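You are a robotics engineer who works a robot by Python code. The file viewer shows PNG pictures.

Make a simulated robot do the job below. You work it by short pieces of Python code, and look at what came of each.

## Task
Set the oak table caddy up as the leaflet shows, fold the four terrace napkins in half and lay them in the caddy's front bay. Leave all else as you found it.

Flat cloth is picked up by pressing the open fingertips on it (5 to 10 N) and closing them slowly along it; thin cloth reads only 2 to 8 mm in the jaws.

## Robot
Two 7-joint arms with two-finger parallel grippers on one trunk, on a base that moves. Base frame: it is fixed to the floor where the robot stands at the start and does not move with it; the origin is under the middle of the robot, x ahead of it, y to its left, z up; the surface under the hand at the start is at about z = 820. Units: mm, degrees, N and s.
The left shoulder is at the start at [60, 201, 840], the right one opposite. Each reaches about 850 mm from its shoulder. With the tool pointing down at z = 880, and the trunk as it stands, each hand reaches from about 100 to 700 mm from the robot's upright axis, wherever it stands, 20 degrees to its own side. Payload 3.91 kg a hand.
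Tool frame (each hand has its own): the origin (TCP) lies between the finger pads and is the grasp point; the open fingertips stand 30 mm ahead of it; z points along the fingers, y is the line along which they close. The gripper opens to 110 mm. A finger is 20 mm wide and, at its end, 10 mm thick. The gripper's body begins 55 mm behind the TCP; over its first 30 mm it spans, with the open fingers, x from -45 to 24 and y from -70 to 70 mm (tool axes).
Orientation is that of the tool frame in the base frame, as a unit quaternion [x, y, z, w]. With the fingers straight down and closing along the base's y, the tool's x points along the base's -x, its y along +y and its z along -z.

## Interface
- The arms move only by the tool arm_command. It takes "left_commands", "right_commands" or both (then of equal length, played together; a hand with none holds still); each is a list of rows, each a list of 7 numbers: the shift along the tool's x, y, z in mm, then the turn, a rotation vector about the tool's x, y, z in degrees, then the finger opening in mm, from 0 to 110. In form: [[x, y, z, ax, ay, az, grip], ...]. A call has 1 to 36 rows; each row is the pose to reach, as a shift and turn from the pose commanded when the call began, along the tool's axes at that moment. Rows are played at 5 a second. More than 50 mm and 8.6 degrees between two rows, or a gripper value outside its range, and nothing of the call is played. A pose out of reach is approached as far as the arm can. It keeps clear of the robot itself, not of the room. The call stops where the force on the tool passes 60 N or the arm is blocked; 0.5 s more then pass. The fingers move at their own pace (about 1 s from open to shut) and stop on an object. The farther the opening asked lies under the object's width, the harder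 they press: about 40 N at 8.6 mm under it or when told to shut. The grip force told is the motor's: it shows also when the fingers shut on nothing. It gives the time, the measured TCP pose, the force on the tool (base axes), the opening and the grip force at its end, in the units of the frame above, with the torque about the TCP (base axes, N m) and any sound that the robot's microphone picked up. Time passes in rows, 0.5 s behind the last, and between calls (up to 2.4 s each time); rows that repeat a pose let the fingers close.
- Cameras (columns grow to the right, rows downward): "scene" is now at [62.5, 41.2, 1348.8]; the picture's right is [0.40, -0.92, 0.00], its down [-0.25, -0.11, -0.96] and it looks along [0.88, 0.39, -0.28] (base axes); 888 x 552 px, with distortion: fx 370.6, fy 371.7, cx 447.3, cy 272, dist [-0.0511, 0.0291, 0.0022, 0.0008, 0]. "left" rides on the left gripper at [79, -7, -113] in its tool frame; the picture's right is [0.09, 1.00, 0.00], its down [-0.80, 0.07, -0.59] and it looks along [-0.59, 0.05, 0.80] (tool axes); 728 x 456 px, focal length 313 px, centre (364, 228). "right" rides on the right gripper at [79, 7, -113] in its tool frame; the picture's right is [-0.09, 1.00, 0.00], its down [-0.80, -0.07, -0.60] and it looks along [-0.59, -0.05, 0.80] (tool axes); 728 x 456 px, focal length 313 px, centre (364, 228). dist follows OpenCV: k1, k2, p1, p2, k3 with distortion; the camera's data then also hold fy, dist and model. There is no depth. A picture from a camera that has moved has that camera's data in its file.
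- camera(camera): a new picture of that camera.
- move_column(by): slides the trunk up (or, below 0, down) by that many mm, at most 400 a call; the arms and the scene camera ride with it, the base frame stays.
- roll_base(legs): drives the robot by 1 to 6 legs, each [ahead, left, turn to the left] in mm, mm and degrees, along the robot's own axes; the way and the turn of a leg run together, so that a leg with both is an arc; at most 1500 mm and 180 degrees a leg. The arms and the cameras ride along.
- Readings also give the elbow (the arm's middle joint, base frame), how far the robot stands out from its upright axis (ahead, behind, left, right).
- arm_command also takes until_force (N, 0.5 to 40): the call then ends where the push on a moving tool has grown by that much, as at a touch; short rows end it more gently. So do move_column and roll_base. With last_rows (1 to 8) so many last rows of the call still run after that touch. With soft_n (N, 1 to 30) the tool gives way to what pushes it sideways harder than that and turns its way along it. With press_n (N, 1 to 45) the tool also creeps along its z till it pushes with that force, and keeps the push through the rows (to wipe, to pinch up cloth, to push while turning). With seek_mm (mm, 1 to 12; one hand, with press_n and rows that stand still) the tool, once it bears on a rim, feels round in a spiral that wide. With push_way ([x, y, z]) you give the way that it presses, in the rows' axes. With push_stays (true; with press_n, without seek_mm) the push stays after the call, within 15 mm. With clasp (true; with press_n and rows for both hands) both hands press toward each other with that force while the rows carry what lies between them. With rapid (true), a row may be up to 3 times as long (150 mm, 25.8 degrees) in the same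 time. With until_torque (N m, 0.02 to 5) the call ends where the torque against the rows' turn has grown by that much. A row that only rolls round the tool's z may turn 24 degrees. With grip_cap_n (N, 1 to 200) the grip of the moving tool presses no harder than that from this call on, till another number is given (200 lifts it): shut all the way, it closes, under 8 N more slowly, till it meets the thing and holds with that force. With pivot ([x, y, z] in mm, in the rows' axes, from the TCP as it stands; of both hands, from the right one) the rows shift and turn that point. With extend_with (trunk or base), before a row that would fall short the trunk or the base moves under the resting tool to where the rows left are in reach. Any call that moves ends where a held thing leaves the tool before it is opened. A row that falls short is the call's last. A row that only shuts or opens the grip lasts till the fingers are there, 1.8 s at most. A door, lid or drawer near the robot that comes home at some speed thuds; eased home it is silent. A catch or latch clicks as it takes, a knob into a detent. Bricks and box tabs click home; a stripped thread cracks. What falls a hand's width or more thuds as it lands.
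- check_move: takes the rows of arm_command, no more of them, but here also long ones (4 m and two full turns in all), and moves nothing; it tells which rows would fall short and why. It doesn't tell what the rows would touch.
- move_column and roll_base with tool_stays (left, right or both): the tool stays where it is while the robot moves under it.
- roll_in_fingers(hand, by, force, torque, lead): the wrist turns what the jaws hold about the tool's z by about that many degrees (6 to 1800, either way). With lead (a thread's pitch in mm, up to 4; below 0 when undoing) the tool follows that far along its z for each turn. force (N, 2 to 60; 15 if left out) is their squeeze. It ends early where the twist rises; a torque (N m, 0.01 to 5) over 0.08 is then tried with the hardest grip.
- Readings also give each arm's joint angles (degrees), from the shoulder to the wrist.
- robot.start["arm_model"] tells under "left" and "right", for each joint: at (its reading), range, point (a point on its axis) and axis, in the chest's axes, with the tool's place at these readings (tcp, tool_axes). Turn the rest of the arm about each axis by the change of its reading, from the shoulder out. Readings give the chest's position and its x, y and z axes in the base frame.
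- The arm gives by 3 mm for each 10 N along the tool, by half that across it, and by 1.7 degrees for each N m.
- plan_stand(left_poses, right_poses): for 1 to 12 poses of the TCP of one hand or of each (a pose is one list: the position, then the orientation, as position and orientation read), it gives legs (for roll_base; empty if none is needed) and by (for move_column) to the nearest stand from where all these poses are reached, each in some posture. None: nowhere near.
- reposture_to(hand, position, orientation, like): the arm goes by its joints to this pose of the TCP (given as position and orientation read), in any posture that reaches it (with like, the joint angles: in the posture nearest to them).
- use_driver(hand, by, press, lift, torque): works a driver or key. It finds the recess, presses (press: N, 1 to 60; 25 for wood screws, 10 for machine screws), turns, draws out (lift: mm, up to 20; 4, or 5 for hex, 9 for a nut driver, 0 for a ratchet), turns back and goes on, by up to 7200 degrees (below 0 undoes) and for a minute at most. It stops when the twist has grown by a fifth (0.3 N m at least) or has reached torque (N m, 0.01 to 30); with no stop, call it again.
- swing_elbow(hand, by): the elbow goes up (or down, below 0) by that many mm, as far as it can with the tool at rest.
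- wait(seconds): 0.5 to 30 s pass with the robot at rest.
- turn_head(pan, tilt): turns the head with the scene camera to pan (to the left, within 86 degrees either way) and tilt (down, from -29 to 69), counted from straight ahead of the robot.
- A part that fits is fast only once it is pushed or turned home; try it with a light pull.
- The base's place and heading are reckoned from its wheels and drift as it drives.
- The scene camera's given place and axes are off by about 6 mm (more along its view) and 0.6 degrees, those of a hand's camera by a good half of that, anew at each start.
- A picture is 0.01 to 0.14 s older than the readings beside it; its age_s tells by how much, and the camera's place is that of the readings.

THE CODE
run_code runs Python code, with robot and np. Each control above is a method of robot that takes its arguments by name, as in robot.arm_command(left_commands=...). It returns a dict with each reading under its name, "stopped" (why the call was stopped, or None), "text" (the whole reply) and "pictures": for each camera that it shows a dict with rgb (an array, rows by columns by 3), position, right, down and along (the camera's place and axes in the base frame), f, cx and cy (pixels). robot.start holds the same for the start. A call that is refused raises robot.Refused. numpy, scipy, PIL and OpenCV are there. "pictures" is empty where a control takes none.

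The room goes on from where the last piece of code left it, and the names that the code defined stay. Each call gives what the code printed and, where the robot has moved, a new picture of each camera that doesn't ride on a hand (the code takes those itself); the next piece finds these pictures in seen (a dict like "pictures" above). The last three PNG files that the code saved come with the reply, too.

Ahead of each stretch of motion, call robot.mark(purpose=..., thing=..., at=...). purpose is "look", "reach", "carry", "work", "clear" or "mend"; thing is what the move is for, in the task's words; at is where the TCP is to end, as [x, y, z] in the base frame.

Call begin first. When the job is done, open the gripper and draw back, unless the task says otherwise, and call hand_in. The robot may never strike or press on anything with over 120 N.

Request:
begin()

```text
The code runs in /workdir/runs/start0.
t: 0.0
left_position: [302.8, 436.3, 987.4]
left_orientation: [-0.001, 1.0, 0.0, 0.0]
left_force: [0.0, 0.0, 0.0]
left_ft_torque: [0.0, 0.0, 0.0]
left_grip_width: 110.0
left_gripper_force: 0.0
left_joint angles: [21.4, -7.1, -0.6, 82.8, -18.8, 96.1, -25.3]
left_elbow: [21.0, 302.0, 1160.0]
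right_position: [443.1, 38.4, 1054.2]
right_orientation: [-0.002, 1.0, -0.001, -0.001]
right_force: [0.0, 0.0, 0.0]
right_ft_torque: [0.0, 0.0, 0.0]
right_grip_width: 110.0
right_gripper_force: 0.1
right_joint angles: [-42.0, 41.6, 5.6, 37.4, -19.2, 114.9, 40.4]
right_elbow: [227.0, -147.0, 1129.0]
trunk travel left (down, up): [-284.0, 306.0]
robot x, y, heading: [-0.2, 0.5, -0.1]
stands out: [500.0, 290.0, 510.0, 300.0]
chest position: [1.1, 0.9, 839.6]
chest axes: [[1.0, 0.0, -0.0013], [0.0, 1.0, -0.0011], [0.0013, 0.0011, 1.0]]
head pan, tilt: [23.7, 15.9]
at 0 s; pictures: scene
```

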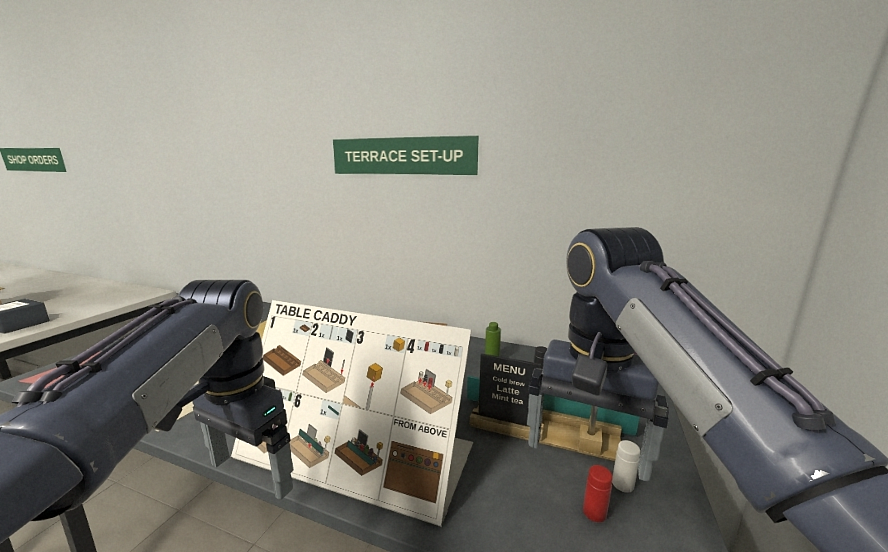

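```python
from PIL import Image
import cv2, json
print(robot.start.keys())
for k,v in robot.start.items():
    if k not in('pictures',): print(k, v)
def save(p,name,scale=1):
    im=Image.fromarray(p['rgb'])
    if scale!=1: im=im.resize((int(im.width*scale),int(im.height*scale)),Image.LANCZOS)
    im.save(name)
for c in ['left','right']:
    r=robot.camera(camera=c)
    p=r['pictures'][c]
    print({k:v for k,v in p.items() if k!='rgb'})
    save(p,c+'.png',1.5)
p=robot.start['pictures']['scene'];print({k:v for k,v in p.items() if k!='rgb'})
Image.fromarray(p['rgb'][280:552,220:500]).resize((1120,1088),Image.LANCZOS).save('leaf.png')
```

```text
dict_keys(['stopped', 'text', 't', 'left_position', 'left_orientation', 'left_force', 'left_ft_torque', 'left_grip_width', 'left_gripper_force', 'left_joint angles', 'left_elbow', 'right_position', 'right_orientation', 'right_force', 'right_ft_torque', 'right_grip_width', 'right_gripper_force', 'right_joint angles', 'right_elbow', 'trunk travel left (down, up)', 'robot x, y, heading', 'stands out', 'chest position', 'chest axes', 'head pan, tilt', 'pictures', 'arm_model'])
stopped None
text t: 0.0
left_position: [302.8, 436.3, 987.4]
left_orientation: [-0.001, 1.0, 0.0, 0.0]
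left_force: [0.0, 0.0, 0.0]
left_ft_torque: [0.0, 0.0, 0.0]
left_grip_width: 110.0
left_gripper_force: 0.0
left_joint angles: [21.4, -7.1, -0.6, 82.8, -18.8, 96.1, -25.3]
left_elbow: [21.0, 302.0, 1160.0]
right_position: [443.1, 38.4, 1054.2]
right_orientation: [-0.002, 1.0, -0.001, -0.001]
right_force: [0.0, 0.0, 0.0]
right_ft_torque: [0.0, 0.0, 0.0]
right_grip_width: 110.0
right_gripper_force: 0.1
right_joint angles: [-42.0, 41.6, 5.6, 37.4, -19.2, 114.9, 40.4]
right_elbow: [227.0, -147.0, 1129.0]
trunk travel left (down, up): [-284.0, 306.0]
robot x, y, heading: [-0.2, 0.5, -0.1]
stands out: [500.0, 290.0, 510.0, 300.0]
chest position: [1.1, 0.9, 839.6]
chest axes: [[1.0, 0.0, -0.0013], [0.0, 1.0, -0.0011], [0.0013, 0.0011, 1.0]]
head pan, tilt: [23.7, 15.9]
t 0.0
left_position [302.8, 436.3, 987.4]
left_orientation [-0.001, 1.0, 0.0, 0.0]
left_force [0.0, 0.0, 0.0]
left_ft_torque [0.0, 0.0, 0.0]
left_grip_width 110.0
left_gripper_force 0.0
left_joint angles [21.4, -7.1, -0.6, 82.8, -18.8, 96.1, -25.3]
left_elbow [21.0, 302.0, 1160.0]
right_position [443.1, 38.4, 1054.2]
right_orientation [-0.002, 1.0, -0.001, -0.001]
right_force [0.0, 0.0, 0.0]
right_ft_torque [0.0, 0.0, 0.0]
right_grip_width 110.0
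right_gripper_force 0.1
right_joint angles [-42.0, 41.6, 5.6, 37.4, -19.2, 114.9, 40.4]
right_elbow [227.0, -147.0, 1129.0]
trunk travel left (down, up) [-284.0, 306.0]
robot x, y, heading [-0.2, 0.5, -0.1]
stands out [500.0, 290.0, 510.0, 300.0]
chest position [1.1, 0.9, 839.6]
chest axes [[1.0, 0.0, -0.0013], [0.0, 1.0, -0.0011], [0.0013, 0.0011, 1.0]]
head pan, tilt [23.7, 15.9]
arm_model {'left': {'at': [21.41, -7.11, -0.62, 82.83, -18.76, 96.07, -25.26], 'range': [[-129.0, 129.0], [-84.0, 118.0], [-147.0, 147.0], [2.0, 152.0], [-164.0, 164.0], [-115.0, 115.0], [-172.0, 172.0]], 'point': [[59.1, 145.5, -150.7], [58.9, 200.5, 0.5], [47.1, 230.6, 96.6], [19.5, 300.8, 320.9], [109.2, 343.4, 331.7], [299.7, 433.8, 354.8], [299.9, 434.0, 284.8]], 'axis': [[-0.0013, 0.3419, 0.9397], [-0.3646, 0.8749, -0.3188], [0.1165, -0.2968, -0.9478], [-0.3746, 0.8707, -0.3187], [-0.8981, -0.4262, -0.1086], [-0.4288, 0.9034, 0.001], [-0.0021, -0.0021, 1.0]], 'slides': [False, False, False, False, False, False, False], 'tcp': [300.1, 434.2, 149.8], 'tool_axes': [[-1.0, -0.0023, -0.0021], [-0.0023, 1.0, 0.0021], [0.0021, 0.0021, -1.0]]}, 'right': {'at': [-41.98, 41.63, 5.63, 37.36, -19.23, 114.91, 40.4], 'range': [[-129.0, 129.0], [-84.0, 118.0], [-147.0, 147.0], [2.0, 152.0], [-164.0, 164.0], [-115.0, 115.0], [-172.0, 172.0]], 'point': [[59.1, -146.9, -151.0], [58.9, -202.3, 0.1], [108.8, -186.0, 86.8], [225.4, -148.2, 289.2], [294.0, -89.2, 331.4], [439.9, 36.0, 421.1], [440.1, 36.1, 351.1]], 'axis': [[0.0013, 0.3439, -0.939], [-0.6693, 0.698, 0.2547], [0.4926, 0.1602, 0.8554], [-0.7206, 0.6262, 0.2978], [0.6876, 0.5903, 0.4227], [-0.6511, 0.759, -0.0007], [0.0018, 0.0006, -1.0]], 'slides': [False, False, False, False, False, False, False], 'tcp': [440.3, 36.2, 216.1], 'tool_axes': [[-1.0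, -0.004, -0.0018], [-0.004, 1.0, 0.0006], [0.0018, 0.0006, -1.0]]}}
{'position': array([ 224.5,  429.6, 1099.2]), 'right': array([-9.200e-02,  9.957e-01,  7.000e-04]), 'down': array([0.8008, 0.0736, 0.5945]), 'along': array([ 0.5919,  0.0553, -0.8041]), 'f': 312.9, 'cx': 364.0, 'cy': 228.0, 'age_s': 0.087}
{'position': array([ 365.6,   45.4, 1166.4]), 'right': array([ 8.260e-02,  9.966e-01, -6.000e-04]), 'down': array([ 0.8019, -0.0661,  0.5939]), 'along': array([ 0.5918, -0.0496, -0.8046]), 'f': 312.9, 'cx': 364.0, 'cy': 228.0, 'age_s': 0.094}
{'position': array([  62.5,   41.2, 1348.8]), 'right': array([ 4.023e-01, -9.155e-01,  4.000e-04]), 'down': array([-0.2526, -0.1114, -0.9611]), 'along': array([ 0.88  ,  0.3865, -0.2761]), 'f': 370.6, 'cx': 447.3, 'cy': 272.0, 'fy': 371.7, 'dist': array([-0.0511,  0.0291,  0.0022,  0.0008,  0.    ]), 'model': 'radial', 'age_s': 0.103}
at 0 s; pictures: left.png, right.png, leaf.png
```

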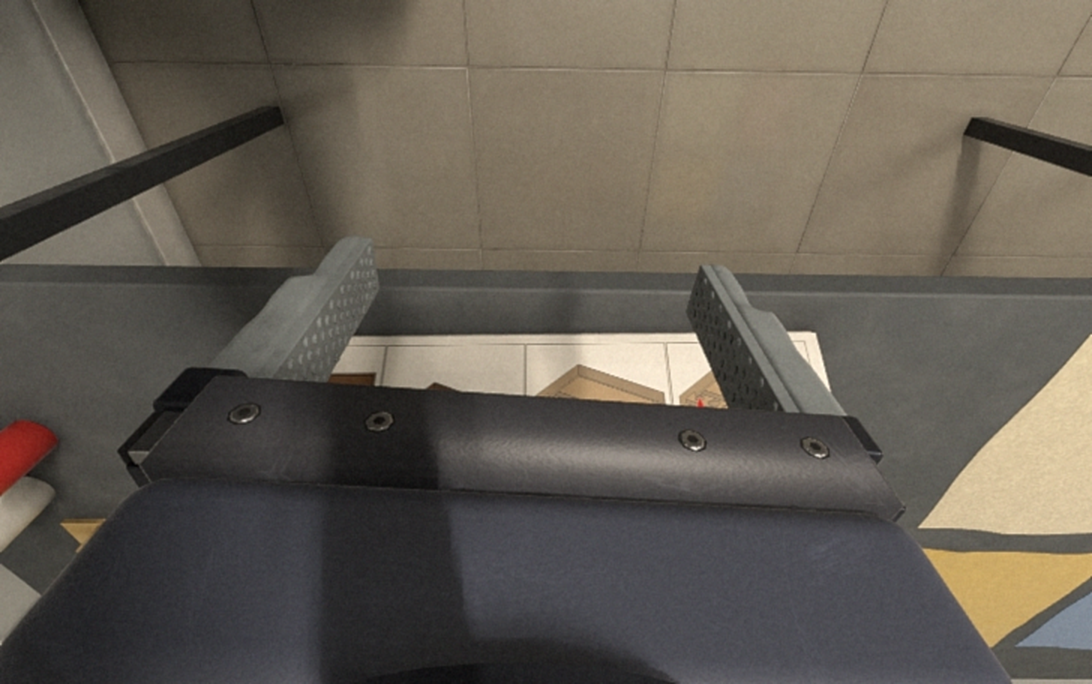

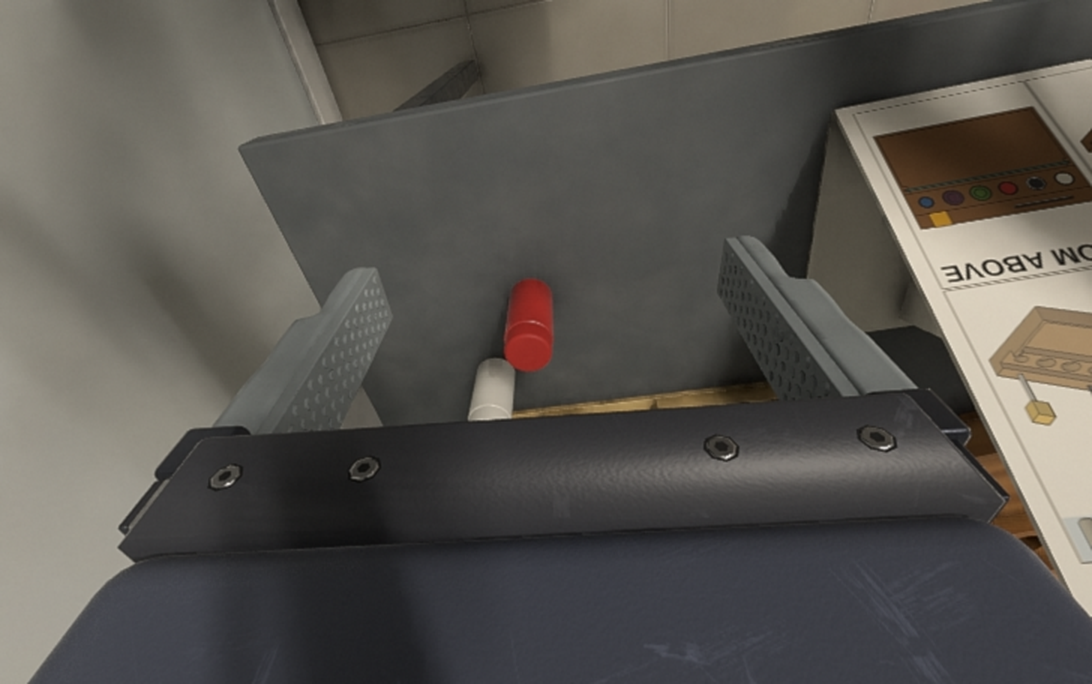

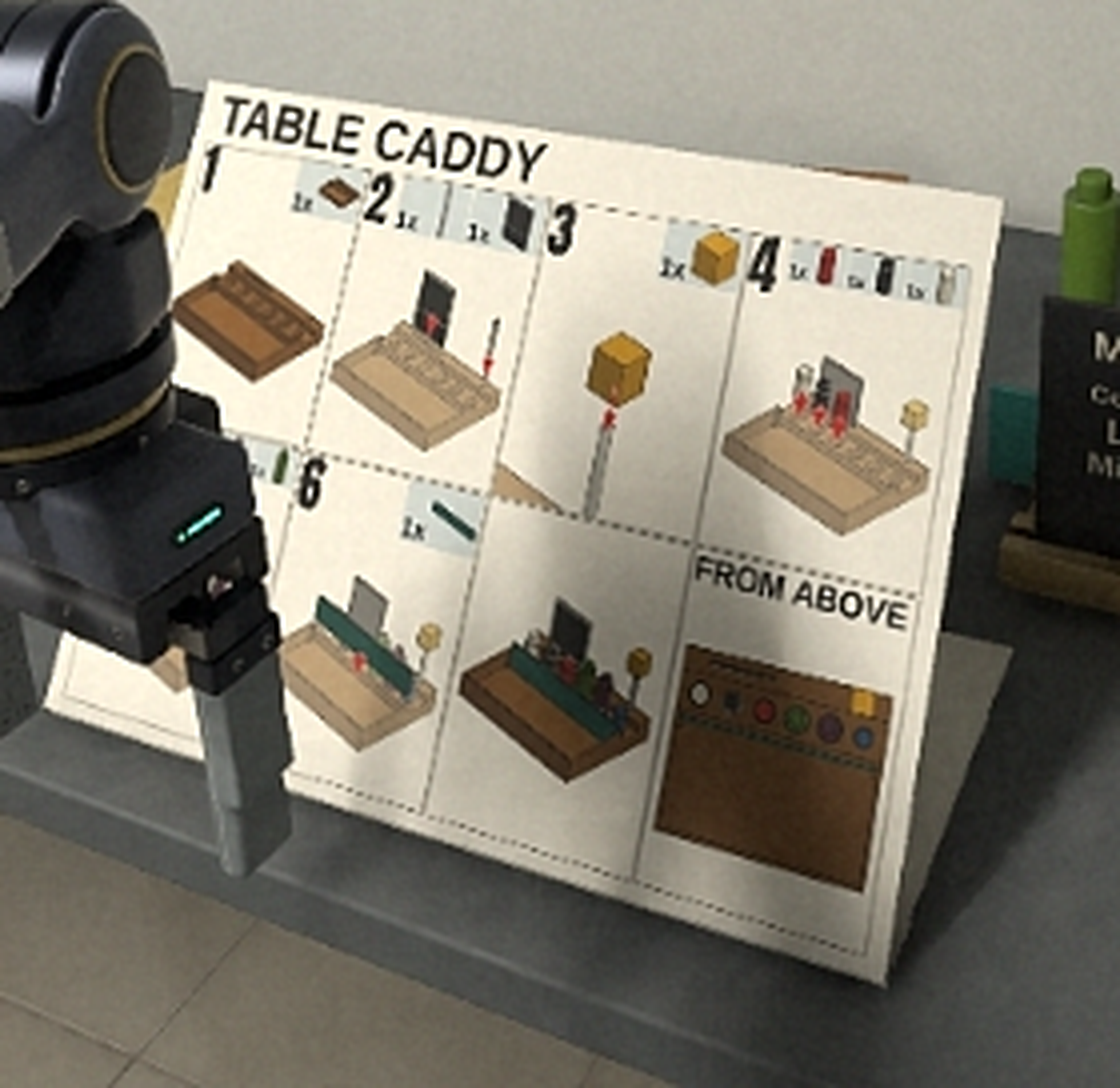

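```python
robot.mark(purpose="look", thing="oak table caddy and its parts behind the leaflet", at=[443,38,1334])
r=robot.move_column(by=280)
print(r['text'])
r=robot.turn_head(pan=28,tilt=48)
print(r['text'])
```

```text
t: 3.8
left_position: [302.6, 436.8, 1266.6]
left_orientation: [-0.001, 1.0, -0.001, -0.001]
left_force: [0.3, 0.1, 0.1]
left_ft_torque: [0.0, 0.04, 0.0]
left_grip_width: 110.0
left_gripper_force: 0.1
left_joint angles: [20.9, -7.1, -1.2, 83.0, -18.8, 96.0, -25.3]
left_elbow: [21.0, 302.0, 1440.0]
right_position: [443.4, 38.5, 1333.6]
right_orientation: [-0.002, 1.0, -0.001, -0.001]
right_force: [-0.2, -0.1, -0.1]
right_ft_torque: [0.02, -0.02, 0.0]
right_grip_width: 110.0
right_gripper_force: 0.0
right_joint angles: [-42.0, 41.5, 5.5, 37.6, -19.1, 114.8, 40.4]
right_elbow: [227.0, -147.0, 1409.0]
trunk travel left (down, up): [-564.0, 26.0]
robot x, y, heading: [-0.2, 0.5, -0.1]
stands out: [500.0, 290.0, 510.0, 300.0]
chest position: [1.5, 1.2, 1119.7]
chest axes: [[1.0, 0.0, -0.0014], [0.0, 1.0, -0.0011], [0.0014, 0.0011, 1.0]]
head pan, tilt: [23.7, 15.9]
t: 5.1
left_position: [302.6, 436.7, 1267.2]
left_orientation: [-0.001, 1.0, -0.001, -0.001]
left_force: [0.3, 0.0, 0.0]
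left_ft_torque: [0.0, 0.04, 0.0]
left_grip_width: 110.0
left_gripper_force: 0.1
left_joint angles: [20.9, -7.1, -1.2, 82.9, -18.8, 96.1, -25.3]
left_elbow: [21.0, 302.0, 1440.0]
right_position: [443.3, 38.4, 1334.1]
right_orientation: [-0.002, 1.0, -0.001, -0.001]
right_force: [-0.2, -0.2, -0.2]
right_ft_torque: [0.03, -0.03, 0.0]
right_grip_width: 110.0
right_gripper_force: 0.0
right_joint angles: [-42.0, 41.6, 5.5, 37.5, -19.1, 114.9, 40.4]
right_elbow: [227.0, -147.0, 1409.0]
trunk travel left (down, up): [-564.0, 26.0]
robot x, y, heading: [-0.2, 0.5, -0.1]
stands out: [500.0, 290.0, 510.0, 300.0]
chest position: [1.5, 1.2, 1119.7]
chest axes: [[1.0, 0.0, -0.0013], [0.0, 1.0, -0.0011], [0.0013, 0.0011, 1.0]]
head pan, tilt: [28.0, 48.0]
at 5 s; pictures: scene
```

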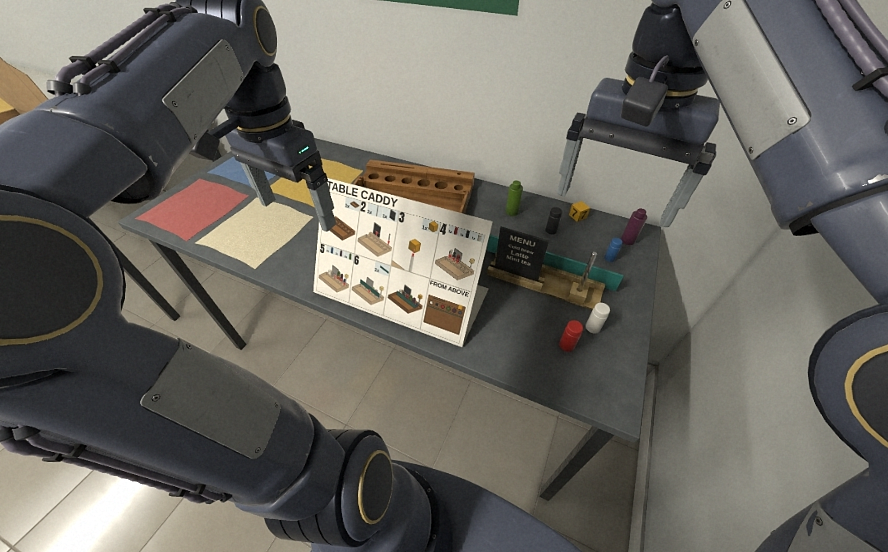

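```python
from scipy.spatial.transform import Rotation as Rot
S1=seen['scene']
S0=robot.start['pictures']['scene']
print({k:v for k,v in S1.items() if k!='rgb'})
def crop(p,x0,y0,x1,y1,name,s=4,grid=True):
    from PIL import ImageDraw
    im=Image.fromarray(p['rgb'][y0:y1,x0:x1]).resize((int((x1-x0)*s),int((y1-y0)*s)),Image.BICUBIC)
    if grid:
        d=ImageDraw.Draw(im)
        st=20 if (x1-x0)>120 else 10
        if x1-x0>400: st=50
        for x in range((x0//st+1)*st,x1,st):
            X=(x-x0+.5)*s; d.line([X,0,X,8],fill=(255,255,0)); d.text((X+2,8),str(x),fill=(255,255,0))
        for y in range((y0//st+1)*st,y1,st):
            Y=(y-y0+.5)*s; d.line([0,Y,8,Y],fill=(255,255,0)); d.text((10,Y-5),str(y),fill=(255,255,0))
    im.save(name)
def KD(p):
    K=np.array([[p['f'],0,p['cx']],[0,p.get('fy',p['f']),p['cy']],[0,0,1.]])
    D=np.array(p.get('dist',np.zeros(5)),float)
    return K,D
def RC(p): return np.array([p['right'],p['down'],p['along']],float)
def ray(p,u,v):
    K,D=KD(p)
    x,y=cv2.undistortPoints(np.array([[[u,v]]],float),K,D)[0,0]
    d=RC(p).T@np.array([x,y,1.]); return np.array(p['position'],float),d/np.linalg.norm(d)
def onz(p,u,v,z):
    o,d=ray(p,u,v); return o+d*(z-o[2])/d[2]
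def proj(p,P):
    P=np.atleast_2d(np.array(P,float)); K,D=KD(p)
    c=(P-np.array(p['position']))@RC(p).T
    return cv2.projectPoints(c,np.zeros(3),np.zeros(3),K,D)[0][:,0,:]
def tri(*obs):
    A=np.zeros((3,3));b=np.zeros(3);L=[]
    for p,u,v in obs:
        o,d=ray(p,u,v);M=np.eye(3)-np.outer(d,d);A+=M;b+=M@o;L.append((o,M))
    P=np.linalg.solve(A,b)
    return P,[round(float(np.linalg.norm(M@(P-o))),1) for o,M in L]
np.set_printoptions(precision=1,suppress=True,linewidth=150)
crop(S1,470,160,680,370,'a.png',5)
crop(S1,300,145,510,355,'b.png',5)
crop(S1,110,130,380,290,'c.png',4)
```

```text
{'position': array([  45.1,   40.5, 1576.6]), 'right': array([ 4.701e-01, -8.826e-01,  3.000e-04]), 'down': array([-0.6573, -0.3503, -0.6673]), 'along': array([ 0.5891,  0.3135, -0.7448]), 'f': 370.6, 'cx': 447.3, 'cy': 272.0, 'fy': 371.7, 'dist': array([-0.0511,  0.0291,  0.0022,  0.0008,  0.    ]), 'model': 'radial', 'age_s': 0.109}
at 5 s; pictures: a.png, b.png, c.png
```

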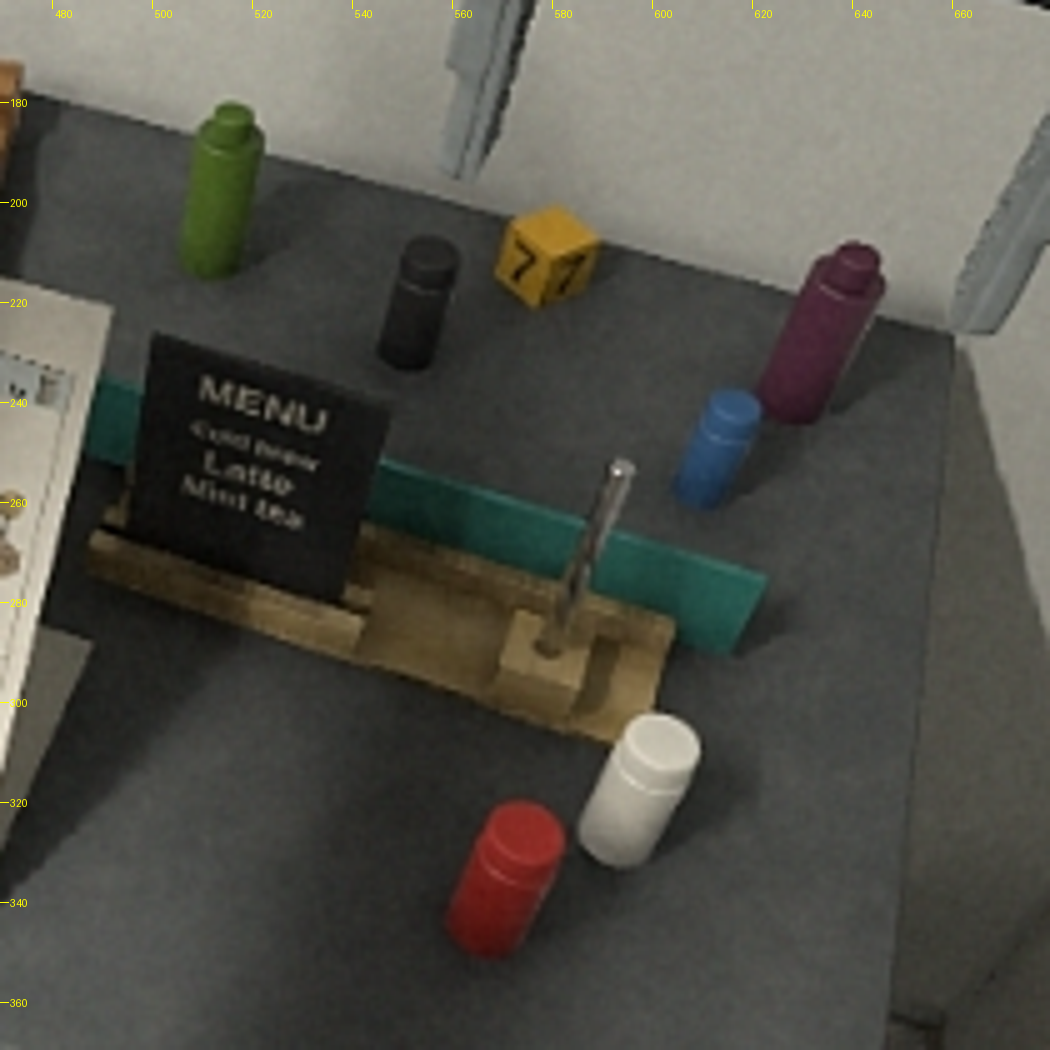

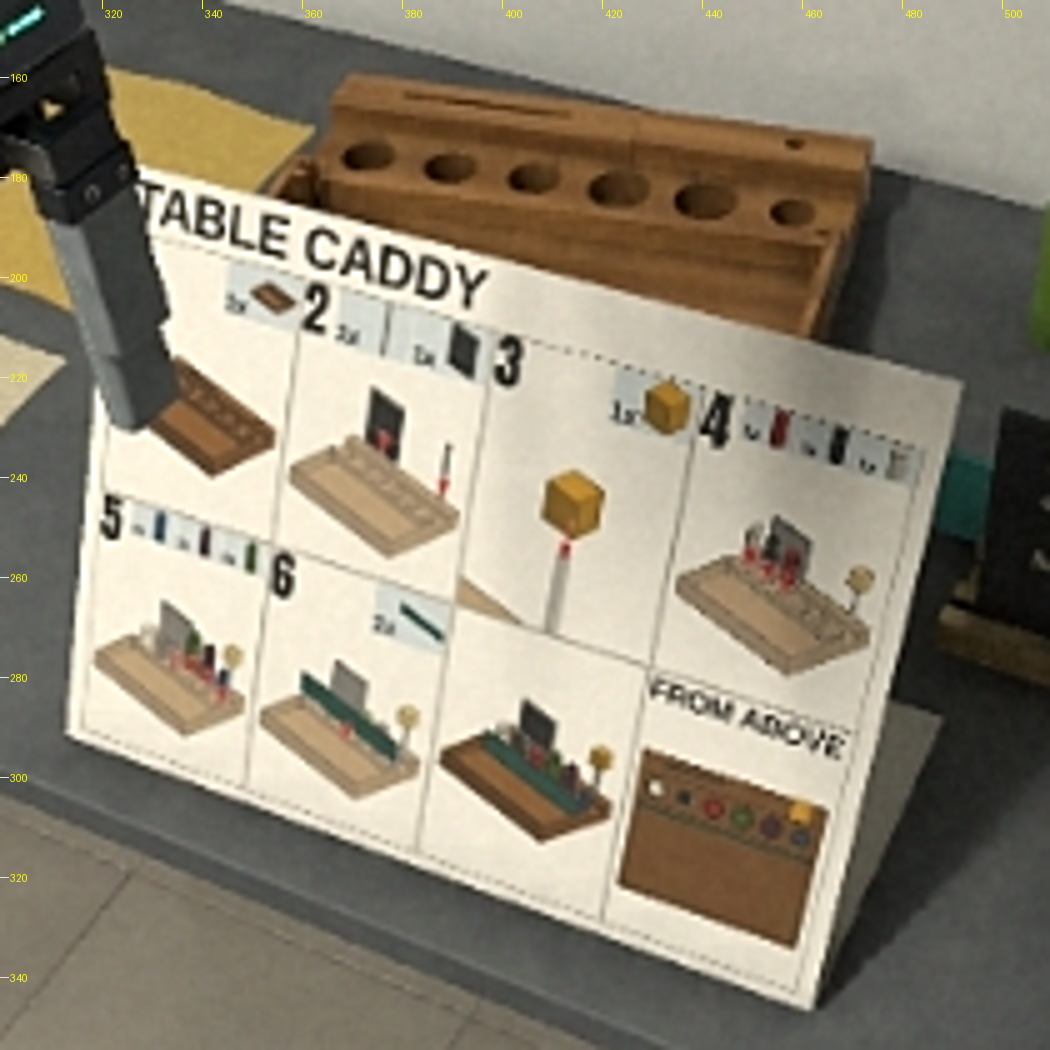

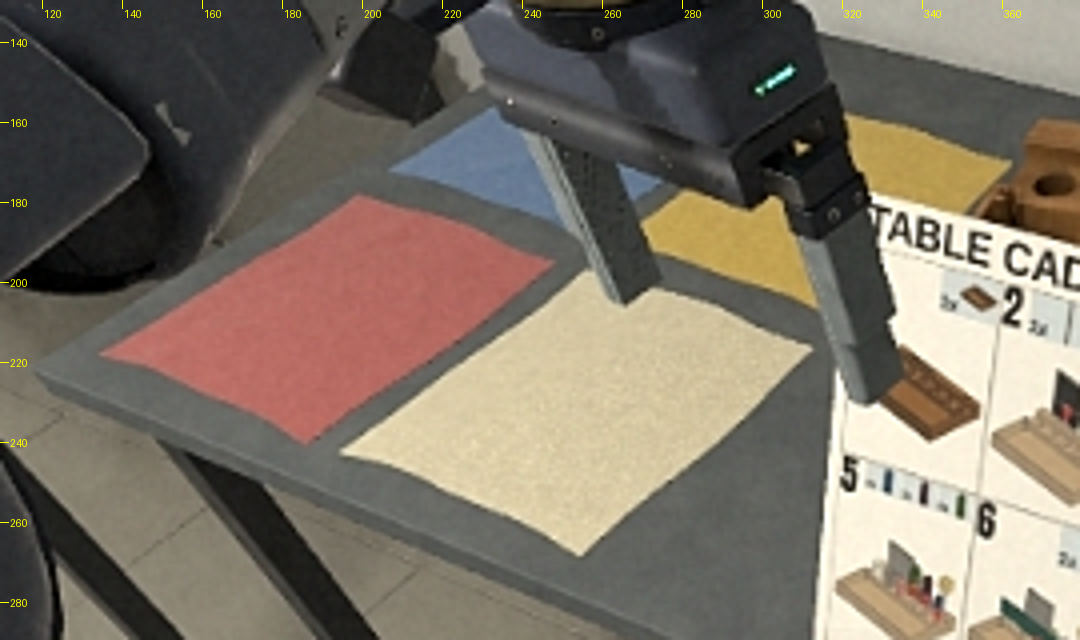

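```python
Z=820
for n,(u,v) in dict(tab_fl=(118,222),tab_fr=(640,437),tab_br=(660,227),leaf_l=(312.5,291),leaf_r=(461.5,346),leaf_back=(488,288),
 red_n1=(134,218),red_n2=(186,240),red_n3=(248,194.5),red_n4=(199,178),cr1=(194,242.5),cr2=(254.5,268),cr3=(312.5,216.5),bl1=(206,172),ye=(362,169.5),ye2=(268,187),
 green=(511,211),black=(551,229),cube=(577,219),purple=(628,239),blue=(610,256),white=(593,326),red=(566,344),rack_l=(487,274),rack_r=(598,308),div_r=(615,290)).items():
    print(n,onz(S1,u,v,Z))
print('leaf top r',tri((S0,471,329.5),(S1,492,220.5)))
print('leaf bot r',tri((S0,441.5,526),(S1,461.5,346)))
print('leaf bot l',tri((S0,231,456.5),(S1,312.5,291)))
print('menu tl',tri((S0,480.5,354),(S1,499.8,225.8)))
print('red top',tri((S0,599.5,472),(S1,574,326.5)))
print('white top',tri((S0,629,447),(S1,601.5,308.5)))
print('green top',tri((S0,493,324),(S1,516,182.5)))
r=robot.camera(camera='right');R1=r['pictures']['right'];save(R1,'a.png',1.5)
r=robot.camera(camera='left');L1=r['pictures']['left'];save(L1,'b.png',1.5)
```

```text
tab_fl [ 338.2 1395.2  820. ]
tab_fr [ 437.3 -183.7  820. ]
tab_br [1123.6 -138.6  820. ]
leaf_l [417.3 641.6 820. ]
leaf_r [455.6 221.4 820. ]
leaf_back [644.2 237.6 820. ]
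red_n1 [ 374.4 1368.6  820. ]
red_n2 [ 386.2 1122.4  820. ]
red_n3 [ 637.1 1132.7  820. ]
red_n4 [ 624.3 1375.7  820. ]
cr1 [ 390.5 1090.5  820. ]
cr2 [403.1 843.9 820. ]
cr3 [650.9 851.3 820. ]
bl1 [ 662.5 1386.2  820. ]
ye [941.9 873.7 820. ]
ye2 [ 701.  1103.4  820. ]
green [972.9 301.6 820. ]
black [949.9 161.  820. ]
cube [1035.7  102.3  820. ]
purple [1018.   -58.6  820. ]
blue [918.7 -24.8 820. ]
white [655.4 -37.6 820. ]
red [575.2   7.  820. ]
rack_l [688.1 259.9 820. ]
rack_r [715.9 -36.  820. ]
div_r [796.7 -62.8 820. ]
leaf top r (array([ 600.5,  233.5, 1085.2]), [0.5, 0.5])
leaf bot r (array([454.6, 222.1, 820.9]), [1.0, 1.0])
leaf bot l (array([406.8, 626.7, 839.3]), [1.1, 1.1])
menu tl (array([705.5, 249.2, 984.1]), [1.1, 1.1])
red top (array([563.8,   9.2, 908.1]), [1.5, 1.5])
white top (array([644.3, -33.8, 903.6]), [1.1, 1.1])
green top (array([964.1, 299.5, 935.2]), [1.7, 1.7])
at 5 s; pictures: a.png, b.png
```

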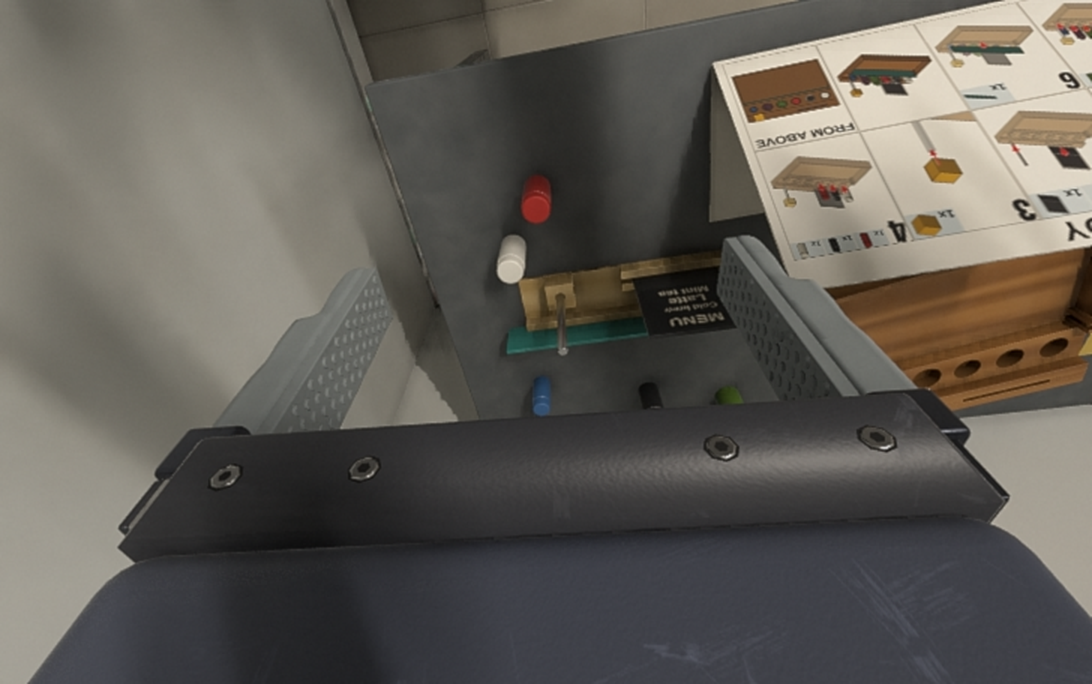

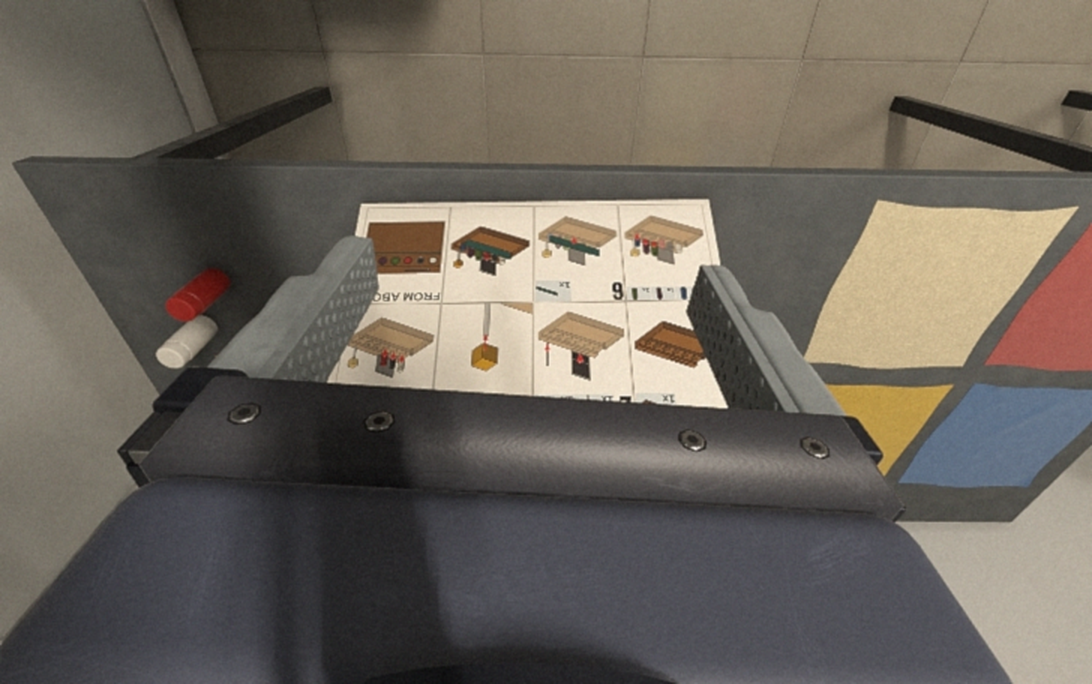

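```python
crop(R1,520,140,728,300,'a.png',5)
crop(R1,320,100,520,290,'b.png',5)
q=[0,1,0,0]
for P in ([1000,500,950],[1000,700,950],[1030,100,860],[1018,-58,900],[575,7,880],[900,1200,850],[500,1200,850]):
    for h in ('left_poses','right_poses'):
        try:
            r=robot.plan_stand(**{h:[P+q]})
            print(P,h,r['text'].replace('\n',' | '))
        except Exception as e: print(P,h,e)
```

```text
[1000, 500, 950] left_poses legs: [[375.0, 300.0, 0.0], [0.0, 0.0, -30.0]] | by: -200.0
[1000, 500, 950] right_poses legs: [[300.0, 525.0, 0.0], [0.0, 0.0, 60.0]] | by: -200.0
[1000, 700, 950] left_poses legs: [[375.0, 375.0, 0.0], [0.0, 0.0, -15.0]] | by: -200.0
[1000, 700, 950] right_poses legs: [[375.0, 900.0, 0.0], [0.0, 0.0, 15.0]] | by: 0.0
[1030, 100, 860] left_poses legs: [[300.0, 150.0, 0.0], [0.0, 0.0, -60.0]] | by: -200.0
[1030, 100, 860] right_poses legs: [[375.0, 225.0, 0.0], [0.0, 0.0, 30.0]] | by: -200.0
[1018, -58, 900] left_poses legs: [[300.0, 150.0, 0.0], [0.0, 0.0, -60.0]] | by: -200.0
[1018, -58, 900] right_poses legs: [[375.0, 225.0, 0.0], [0.0, 0.0, 30.0]] | by: -200.0
[575, 7, 880] left_poses legs: [[75.0, 0.0, 0.0]] | by: 0.0
[575, 7, 880] right_poses legs: [[75.0, 0.0, 0.0]] | by: 0.0
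[900, 1200, 850] left_poses legs: [[375.0, 975.0, 0.0]] | by: 0.0
[900, 1200, 850] right_poses legs: [[375.0, 1050.0, 0.0], [0.0, 0.0, 30.0]] | by: 0.0
[500, 1200, 850] left_poses legs: [[225.0, 525.0, 0.0]] | by: 0.0
[500, 1200, 850] right_poses legs: [[150.0, 975.0, 0.0]] | by: 0.0
at 5 s; pictures: scene, a.png, b.png
```

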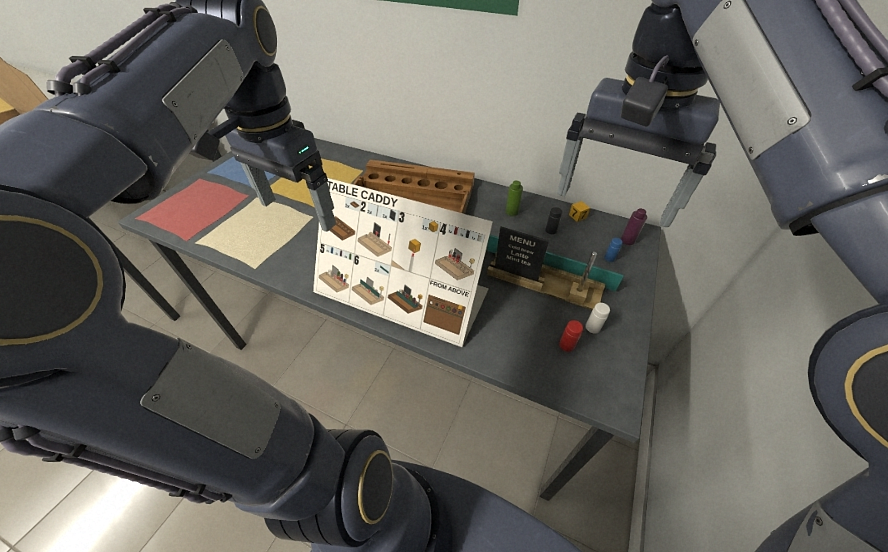

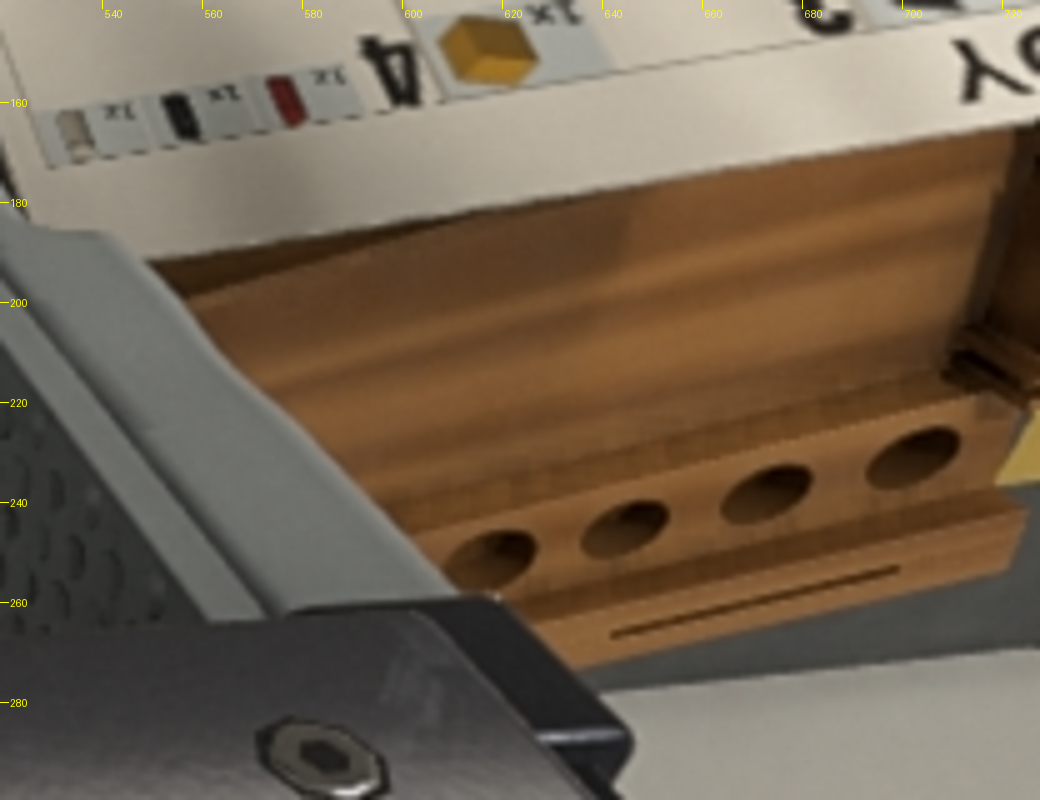

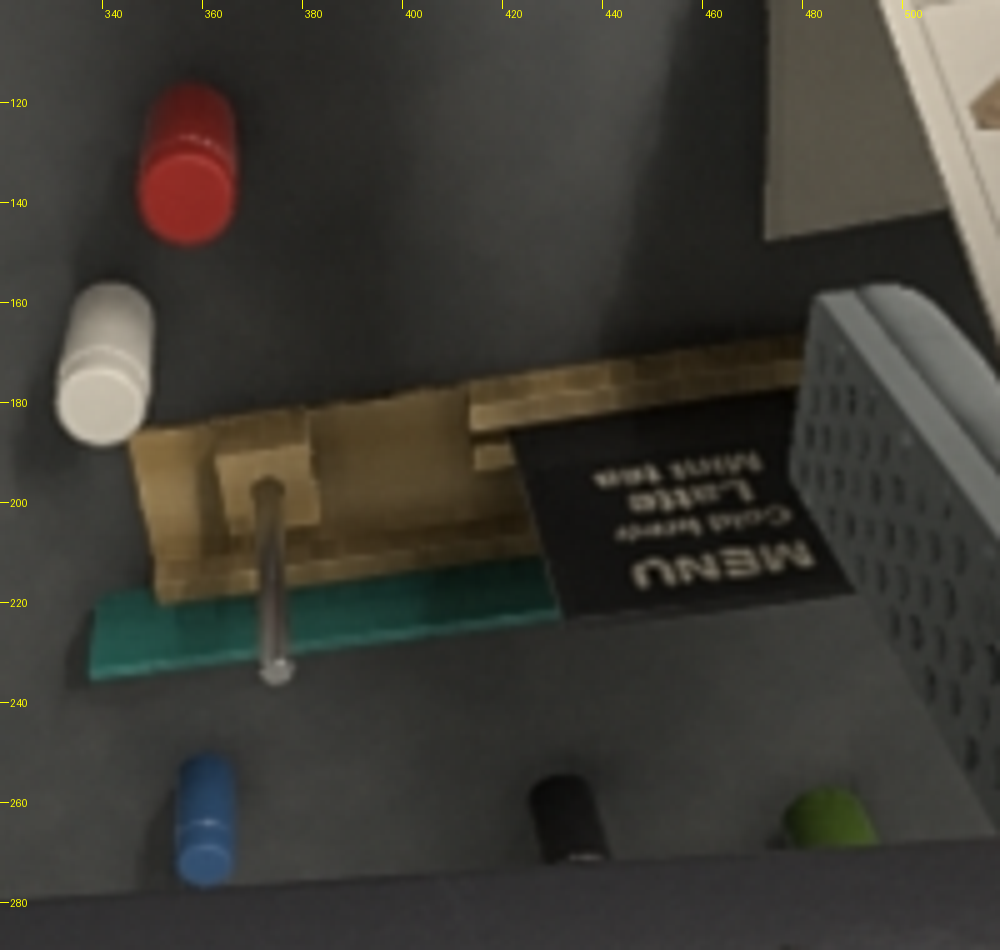

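```python
robot.mark(purpose="look", thing="room between robot and bench", at=[443,38,1334])
r=robot.turn_head(pan=10,tilt=69)
print(r['pictures'].keys())
```

```text
dict_keys([])
at 6 s; pictures: scene
```

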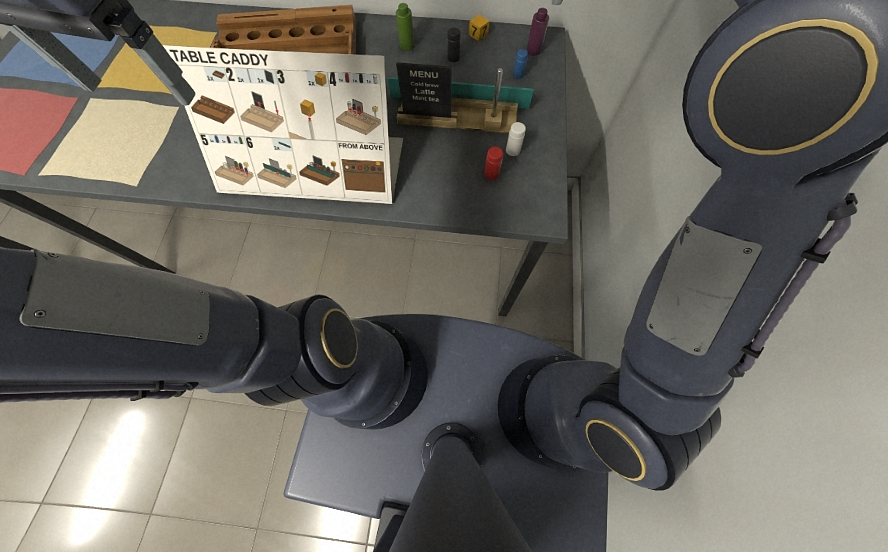

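```python
S2=seen['scene'];print({k:v for k,v in S2.items() if k!='rgb'})
for nm,P in dict(j1l=[60,146.5,969],j1r=[60,-146,969],shl=[60,201,1120],shr=[60,-201,1120]).items(): print(nm,proj(S2,P))
for z in (880,920,950,980):
    print(z,[onz(S2,u,v,z)[:2] for u,v in [(420,314),(470,319),(540,338),(582,359),(306,412),(285,495),(378,517),(384,502),(452,445),(607,480)]])
print('legs',onz(S2,503,315,0),onz(S2,170,273,0),'skirting',onz(S2,575,330,0),onz(S2,571,180,0))
print('tab',onz(S2,568,238,820),onz(S2,565,28,820),onz(S2,0,186,820), onz(S2,200,2,820))
print('plate tri',tri((S2,420,314),(S1,393,462)))
crop(S2,260,280,640,552,'a.png',3)
crop(S2,200,0,580,130,'b.png',3)
```

```text
{'position': array([  29.2,   11.6, 1550.9]), 'right': array([ 0.2, -1. ,  0. ]), 'down': array([-0.9, -0.2, -0.4]), 'along': array([ 0.4,  0.1, -0.9]), 'f': 370.6, 'cx': 447.3, 'cy': 272.0, 'fy': 371.7, 'dist': array([-0.1,  0. ,  0. ,  0. ,  0. ]), 'model': 'radial', 'age_s': 0.087}
j1l [[363.4 377.4]]
j1r [[555.6 412.8]]
shl [[290.5 356. ]]
shr [[643.4 420.6]]
880 [array([194.1,  91.6]), array([200.9,  -1.4]), array([ 188. , -132.5]), array([ 163.1, -210.4]), array([ -8.6, 250. ]), array([-134.5,  245.9]), array([-137. ,   92.2]), array([-115.3,   87.6]), array([-14.9,  -4.5]), array([ -23.5, -260.2])]
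920 [array([184.3,  86.9]), array([190.6,  -0.6]), array([ 178.5, -123.9]), array([ 155.2, -197.2]), array([ -6.4, 235.8]), array([-124.7,  232. ]), array([-127.1,   87.4]), array([-106.7,   83.1]), array([-12.2,  -3.5]), array([ -20.4, -244. ])]
950 [array([176.9,  83.3]), array([183. ,  -0.1]), array([ 171.4, -117.5]), array([ 149.2, -187.3]), array([ -4.7, 225.2]), array([-117.4,  221.5]), array([-119.7,   83.8]), array([-100.3,   79.7]), array([-10.3,  -2.8]), array([ -18. , -231.8])]
980 [array([169.5,  79.7]), array([175.3,   0.5]), array([ 164.3, -111.1]), array([ 143.2, -177.3]), array([ -3. , 214.5]), array([-110.1,  211. ]), array([-112.3,   80.2]), array([-93.8,  76.3]), array([-8.3, -2.1]), array([ -15.7, -219.7])]
legs [ 467.9 -155.7    0. ] [ 398.  1365.3    0. ] skirting [ 455.8 -466.3    0. ] [1215.1 -410.6    0. ]
tab [ 433.5 -188.2  820. ] [1120.7 -146.1  820. ] [ 341.6 1136.8  820. ] [1048.3  958.4  820. ]
plate tri (array([  14.2,    6.7, 1673.9]), [17.4, 17.4])
at 6 s; pictures: a.png, b.png
```

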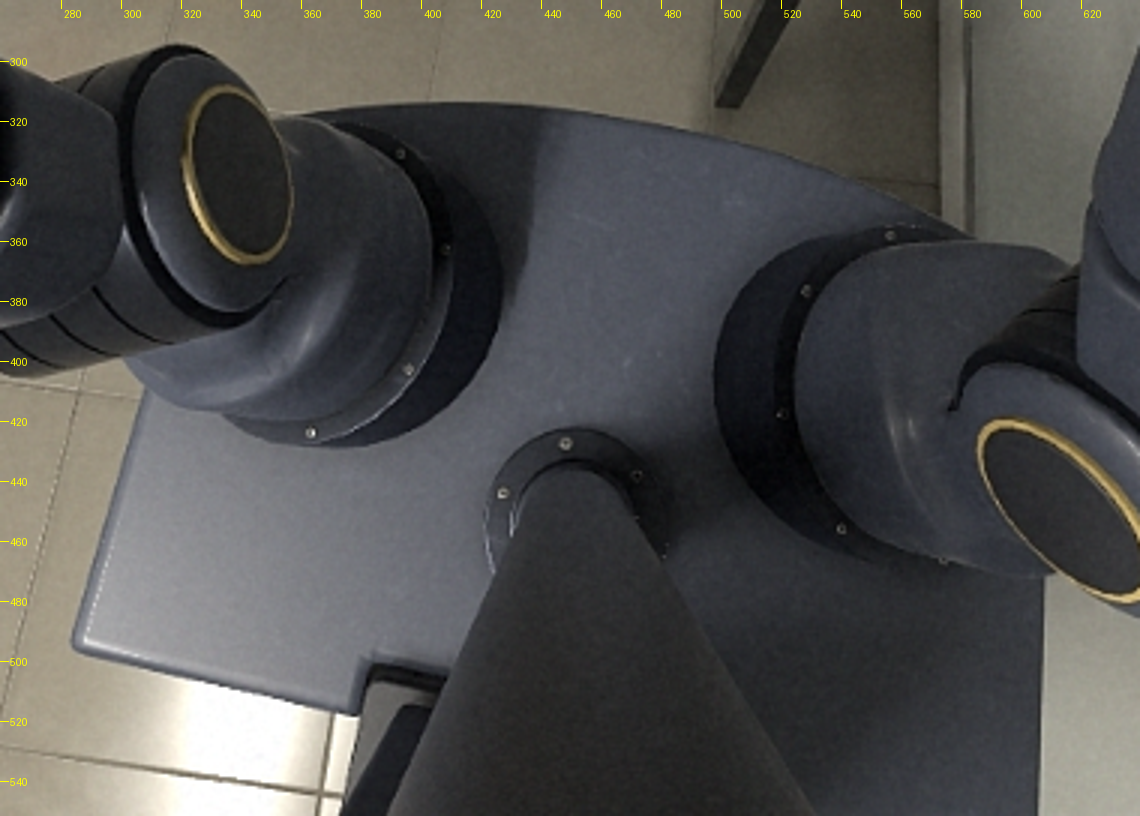

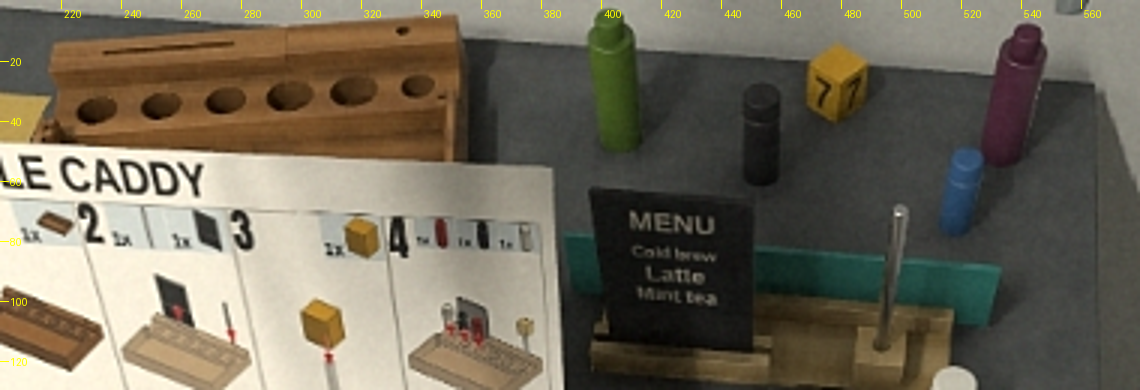

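```python
np.set_printoptions(precision=1,suppress=True,linewidth=150)
def c1(X,Y,x0,y0,s): return (x0+X/s-.5,y0+Y/s-.5)
s1b=lambda X,Y:(S1,)+c1(X,Y,300,145,5)
s1a=lambda X,Y:(S1,)+c1(X,Y,470,160,5)
r1a=lambda X,Y:(R1,)+c1(X,Y,520,140,5)
r1b=lambda X,Y:(R1,)+c1(X,Y,320,100,5)
s2b=lambda X,Y:(S2,)+c1(X,Y,200,0,3)
print('h1',tri(s1b(369,157),r1a(913,458),s2b(96,110)))
print('h2',tri(s1b(450,168),r1a(766,494),s2b(161,106)))
print('h3',tri(s1b(533,178),r1a(625,529),s2b(225,101)))
print('h4',tri(s1b(618,189),r1a(490,562),s2b(290,96)))
print('slotL',tri(s1b(404,94),r1a(899,569),s2b(102,53)))
print('slotR',tri(s1b(571,115),r1a(611,636),s2b(234,43)))
print('cornerBL',tri(s1b(348,74),r1a(1009,570),s2b(53,44)))
print('rodtop',tri(s1a(622,468),r1b(277,670),s2b(901,212)))
print('rodbot',tri(s1a(549,648),r1b(268,488),s2b(882,348)))
print('menuTR',tri(s1a(391,403),r1b(562,620),s2b(757,197)))
print('divTR',tri(s1a(766,577),r1b(90,674),s2b(1000,267)))
print('red',tri(s1a(527,833),r1b(187,200)))
print('white',tri(s1a(661,743),r1b(102,406)))
print('blue',tri(s1a(735,409),r1b(206,864),s2b(967,160)))
for z in (850,860,870,880):
    print(z,[onz(*s1b(X,Y),z)[:2] for X,Y in [(369,157),(450,168),(533,178),(618,189),(706,201),(793,212),(795,144),(872,139),(348,74)]])
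```

```text
h1 (array([812.5, 710.6, 918.3]), [0.9, 7.8, 8.4])
h2 (array([828.4, 660.2, 916.6]), [1.1, 8.4, 9.0])
h3 (array([843.6, 608.8, 916.5]), [1.0, 8.8, 9.3])
h4 (array([855. , 554.2, 919.3]), [1.2, 9.6, 10.0])
slotL (array([856.2, 711.7, 938.2]), [1.1, 7.9, 9.0])
slotR (array([884.5, 604.9, 939.4]), [0.9, 8.8, 9.2])
cornerBL (array([859.7, 757.4, 938.3]), [1.2, 8.4, 9.2])
rodtop (array([727.3,  26.2, 976. ]), [3.2, 9.7, 7.1])
rodbot (array([720.4,  25.5, 853.1]), [3.3, 10.1, 7.9])
menuTR (array([ 686.5,  126.4, 1007.5]), [0.4, 9.2, 9.1])
divTR (array([805.9, -61.6, 869.3]), [2.6, 8.4, 6.1])
red (array([567.8,  10.8, 905.1]), [4.7, 4.7])
white (array([652.4, -31.3, 894.8]), [4.8, 4.8])
blue (array([948.4, -22.7, 852.8]), [3.8, 10.9, 7.0])
850 [array([892.3, 781.4]), array([907.2, 724. ]), array([923.6, 667.1]), array([939.5, 609.3]), array([955.2, 550.1]), array([971.4, 493. ]), array([1043.7,  528.1]), array([1074.6,  483.5]), array([972.7, 858.4])]
860 [array([880.6, 771.2]), array([895.4, 714.6]), array([911.5, 658.5]), array([927.2, 601.5]), array([942.7, 543.1]), array([958.7, 486.7]), array([1030. ,  521.4]), array([1060.4,  477.4]), array([959.9, 847.1])]
870 [array([869., 761.]), array([883.5, 705.2]), array([899.4, 649.9]), array([914.9, 593.6]), array([930.1, 536.1]), array([945.9, 480.5]), array([1016.2,  514.7]), array([1046.3,  471.3]), array([947.1, 835.9])]
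880 [array([857.3, 750.8]), array([871.6, 695.8]), array([887.4, 641.2]), array([902.6, 585.8]), array([917.6, 529. ]), array([933.2, 474.3]), array([1002.5,  508. ]), array([1032.1,  465.2]), array([934.4, 824.6])]
at 6 s; pictures: none, as the robot has not moved
```

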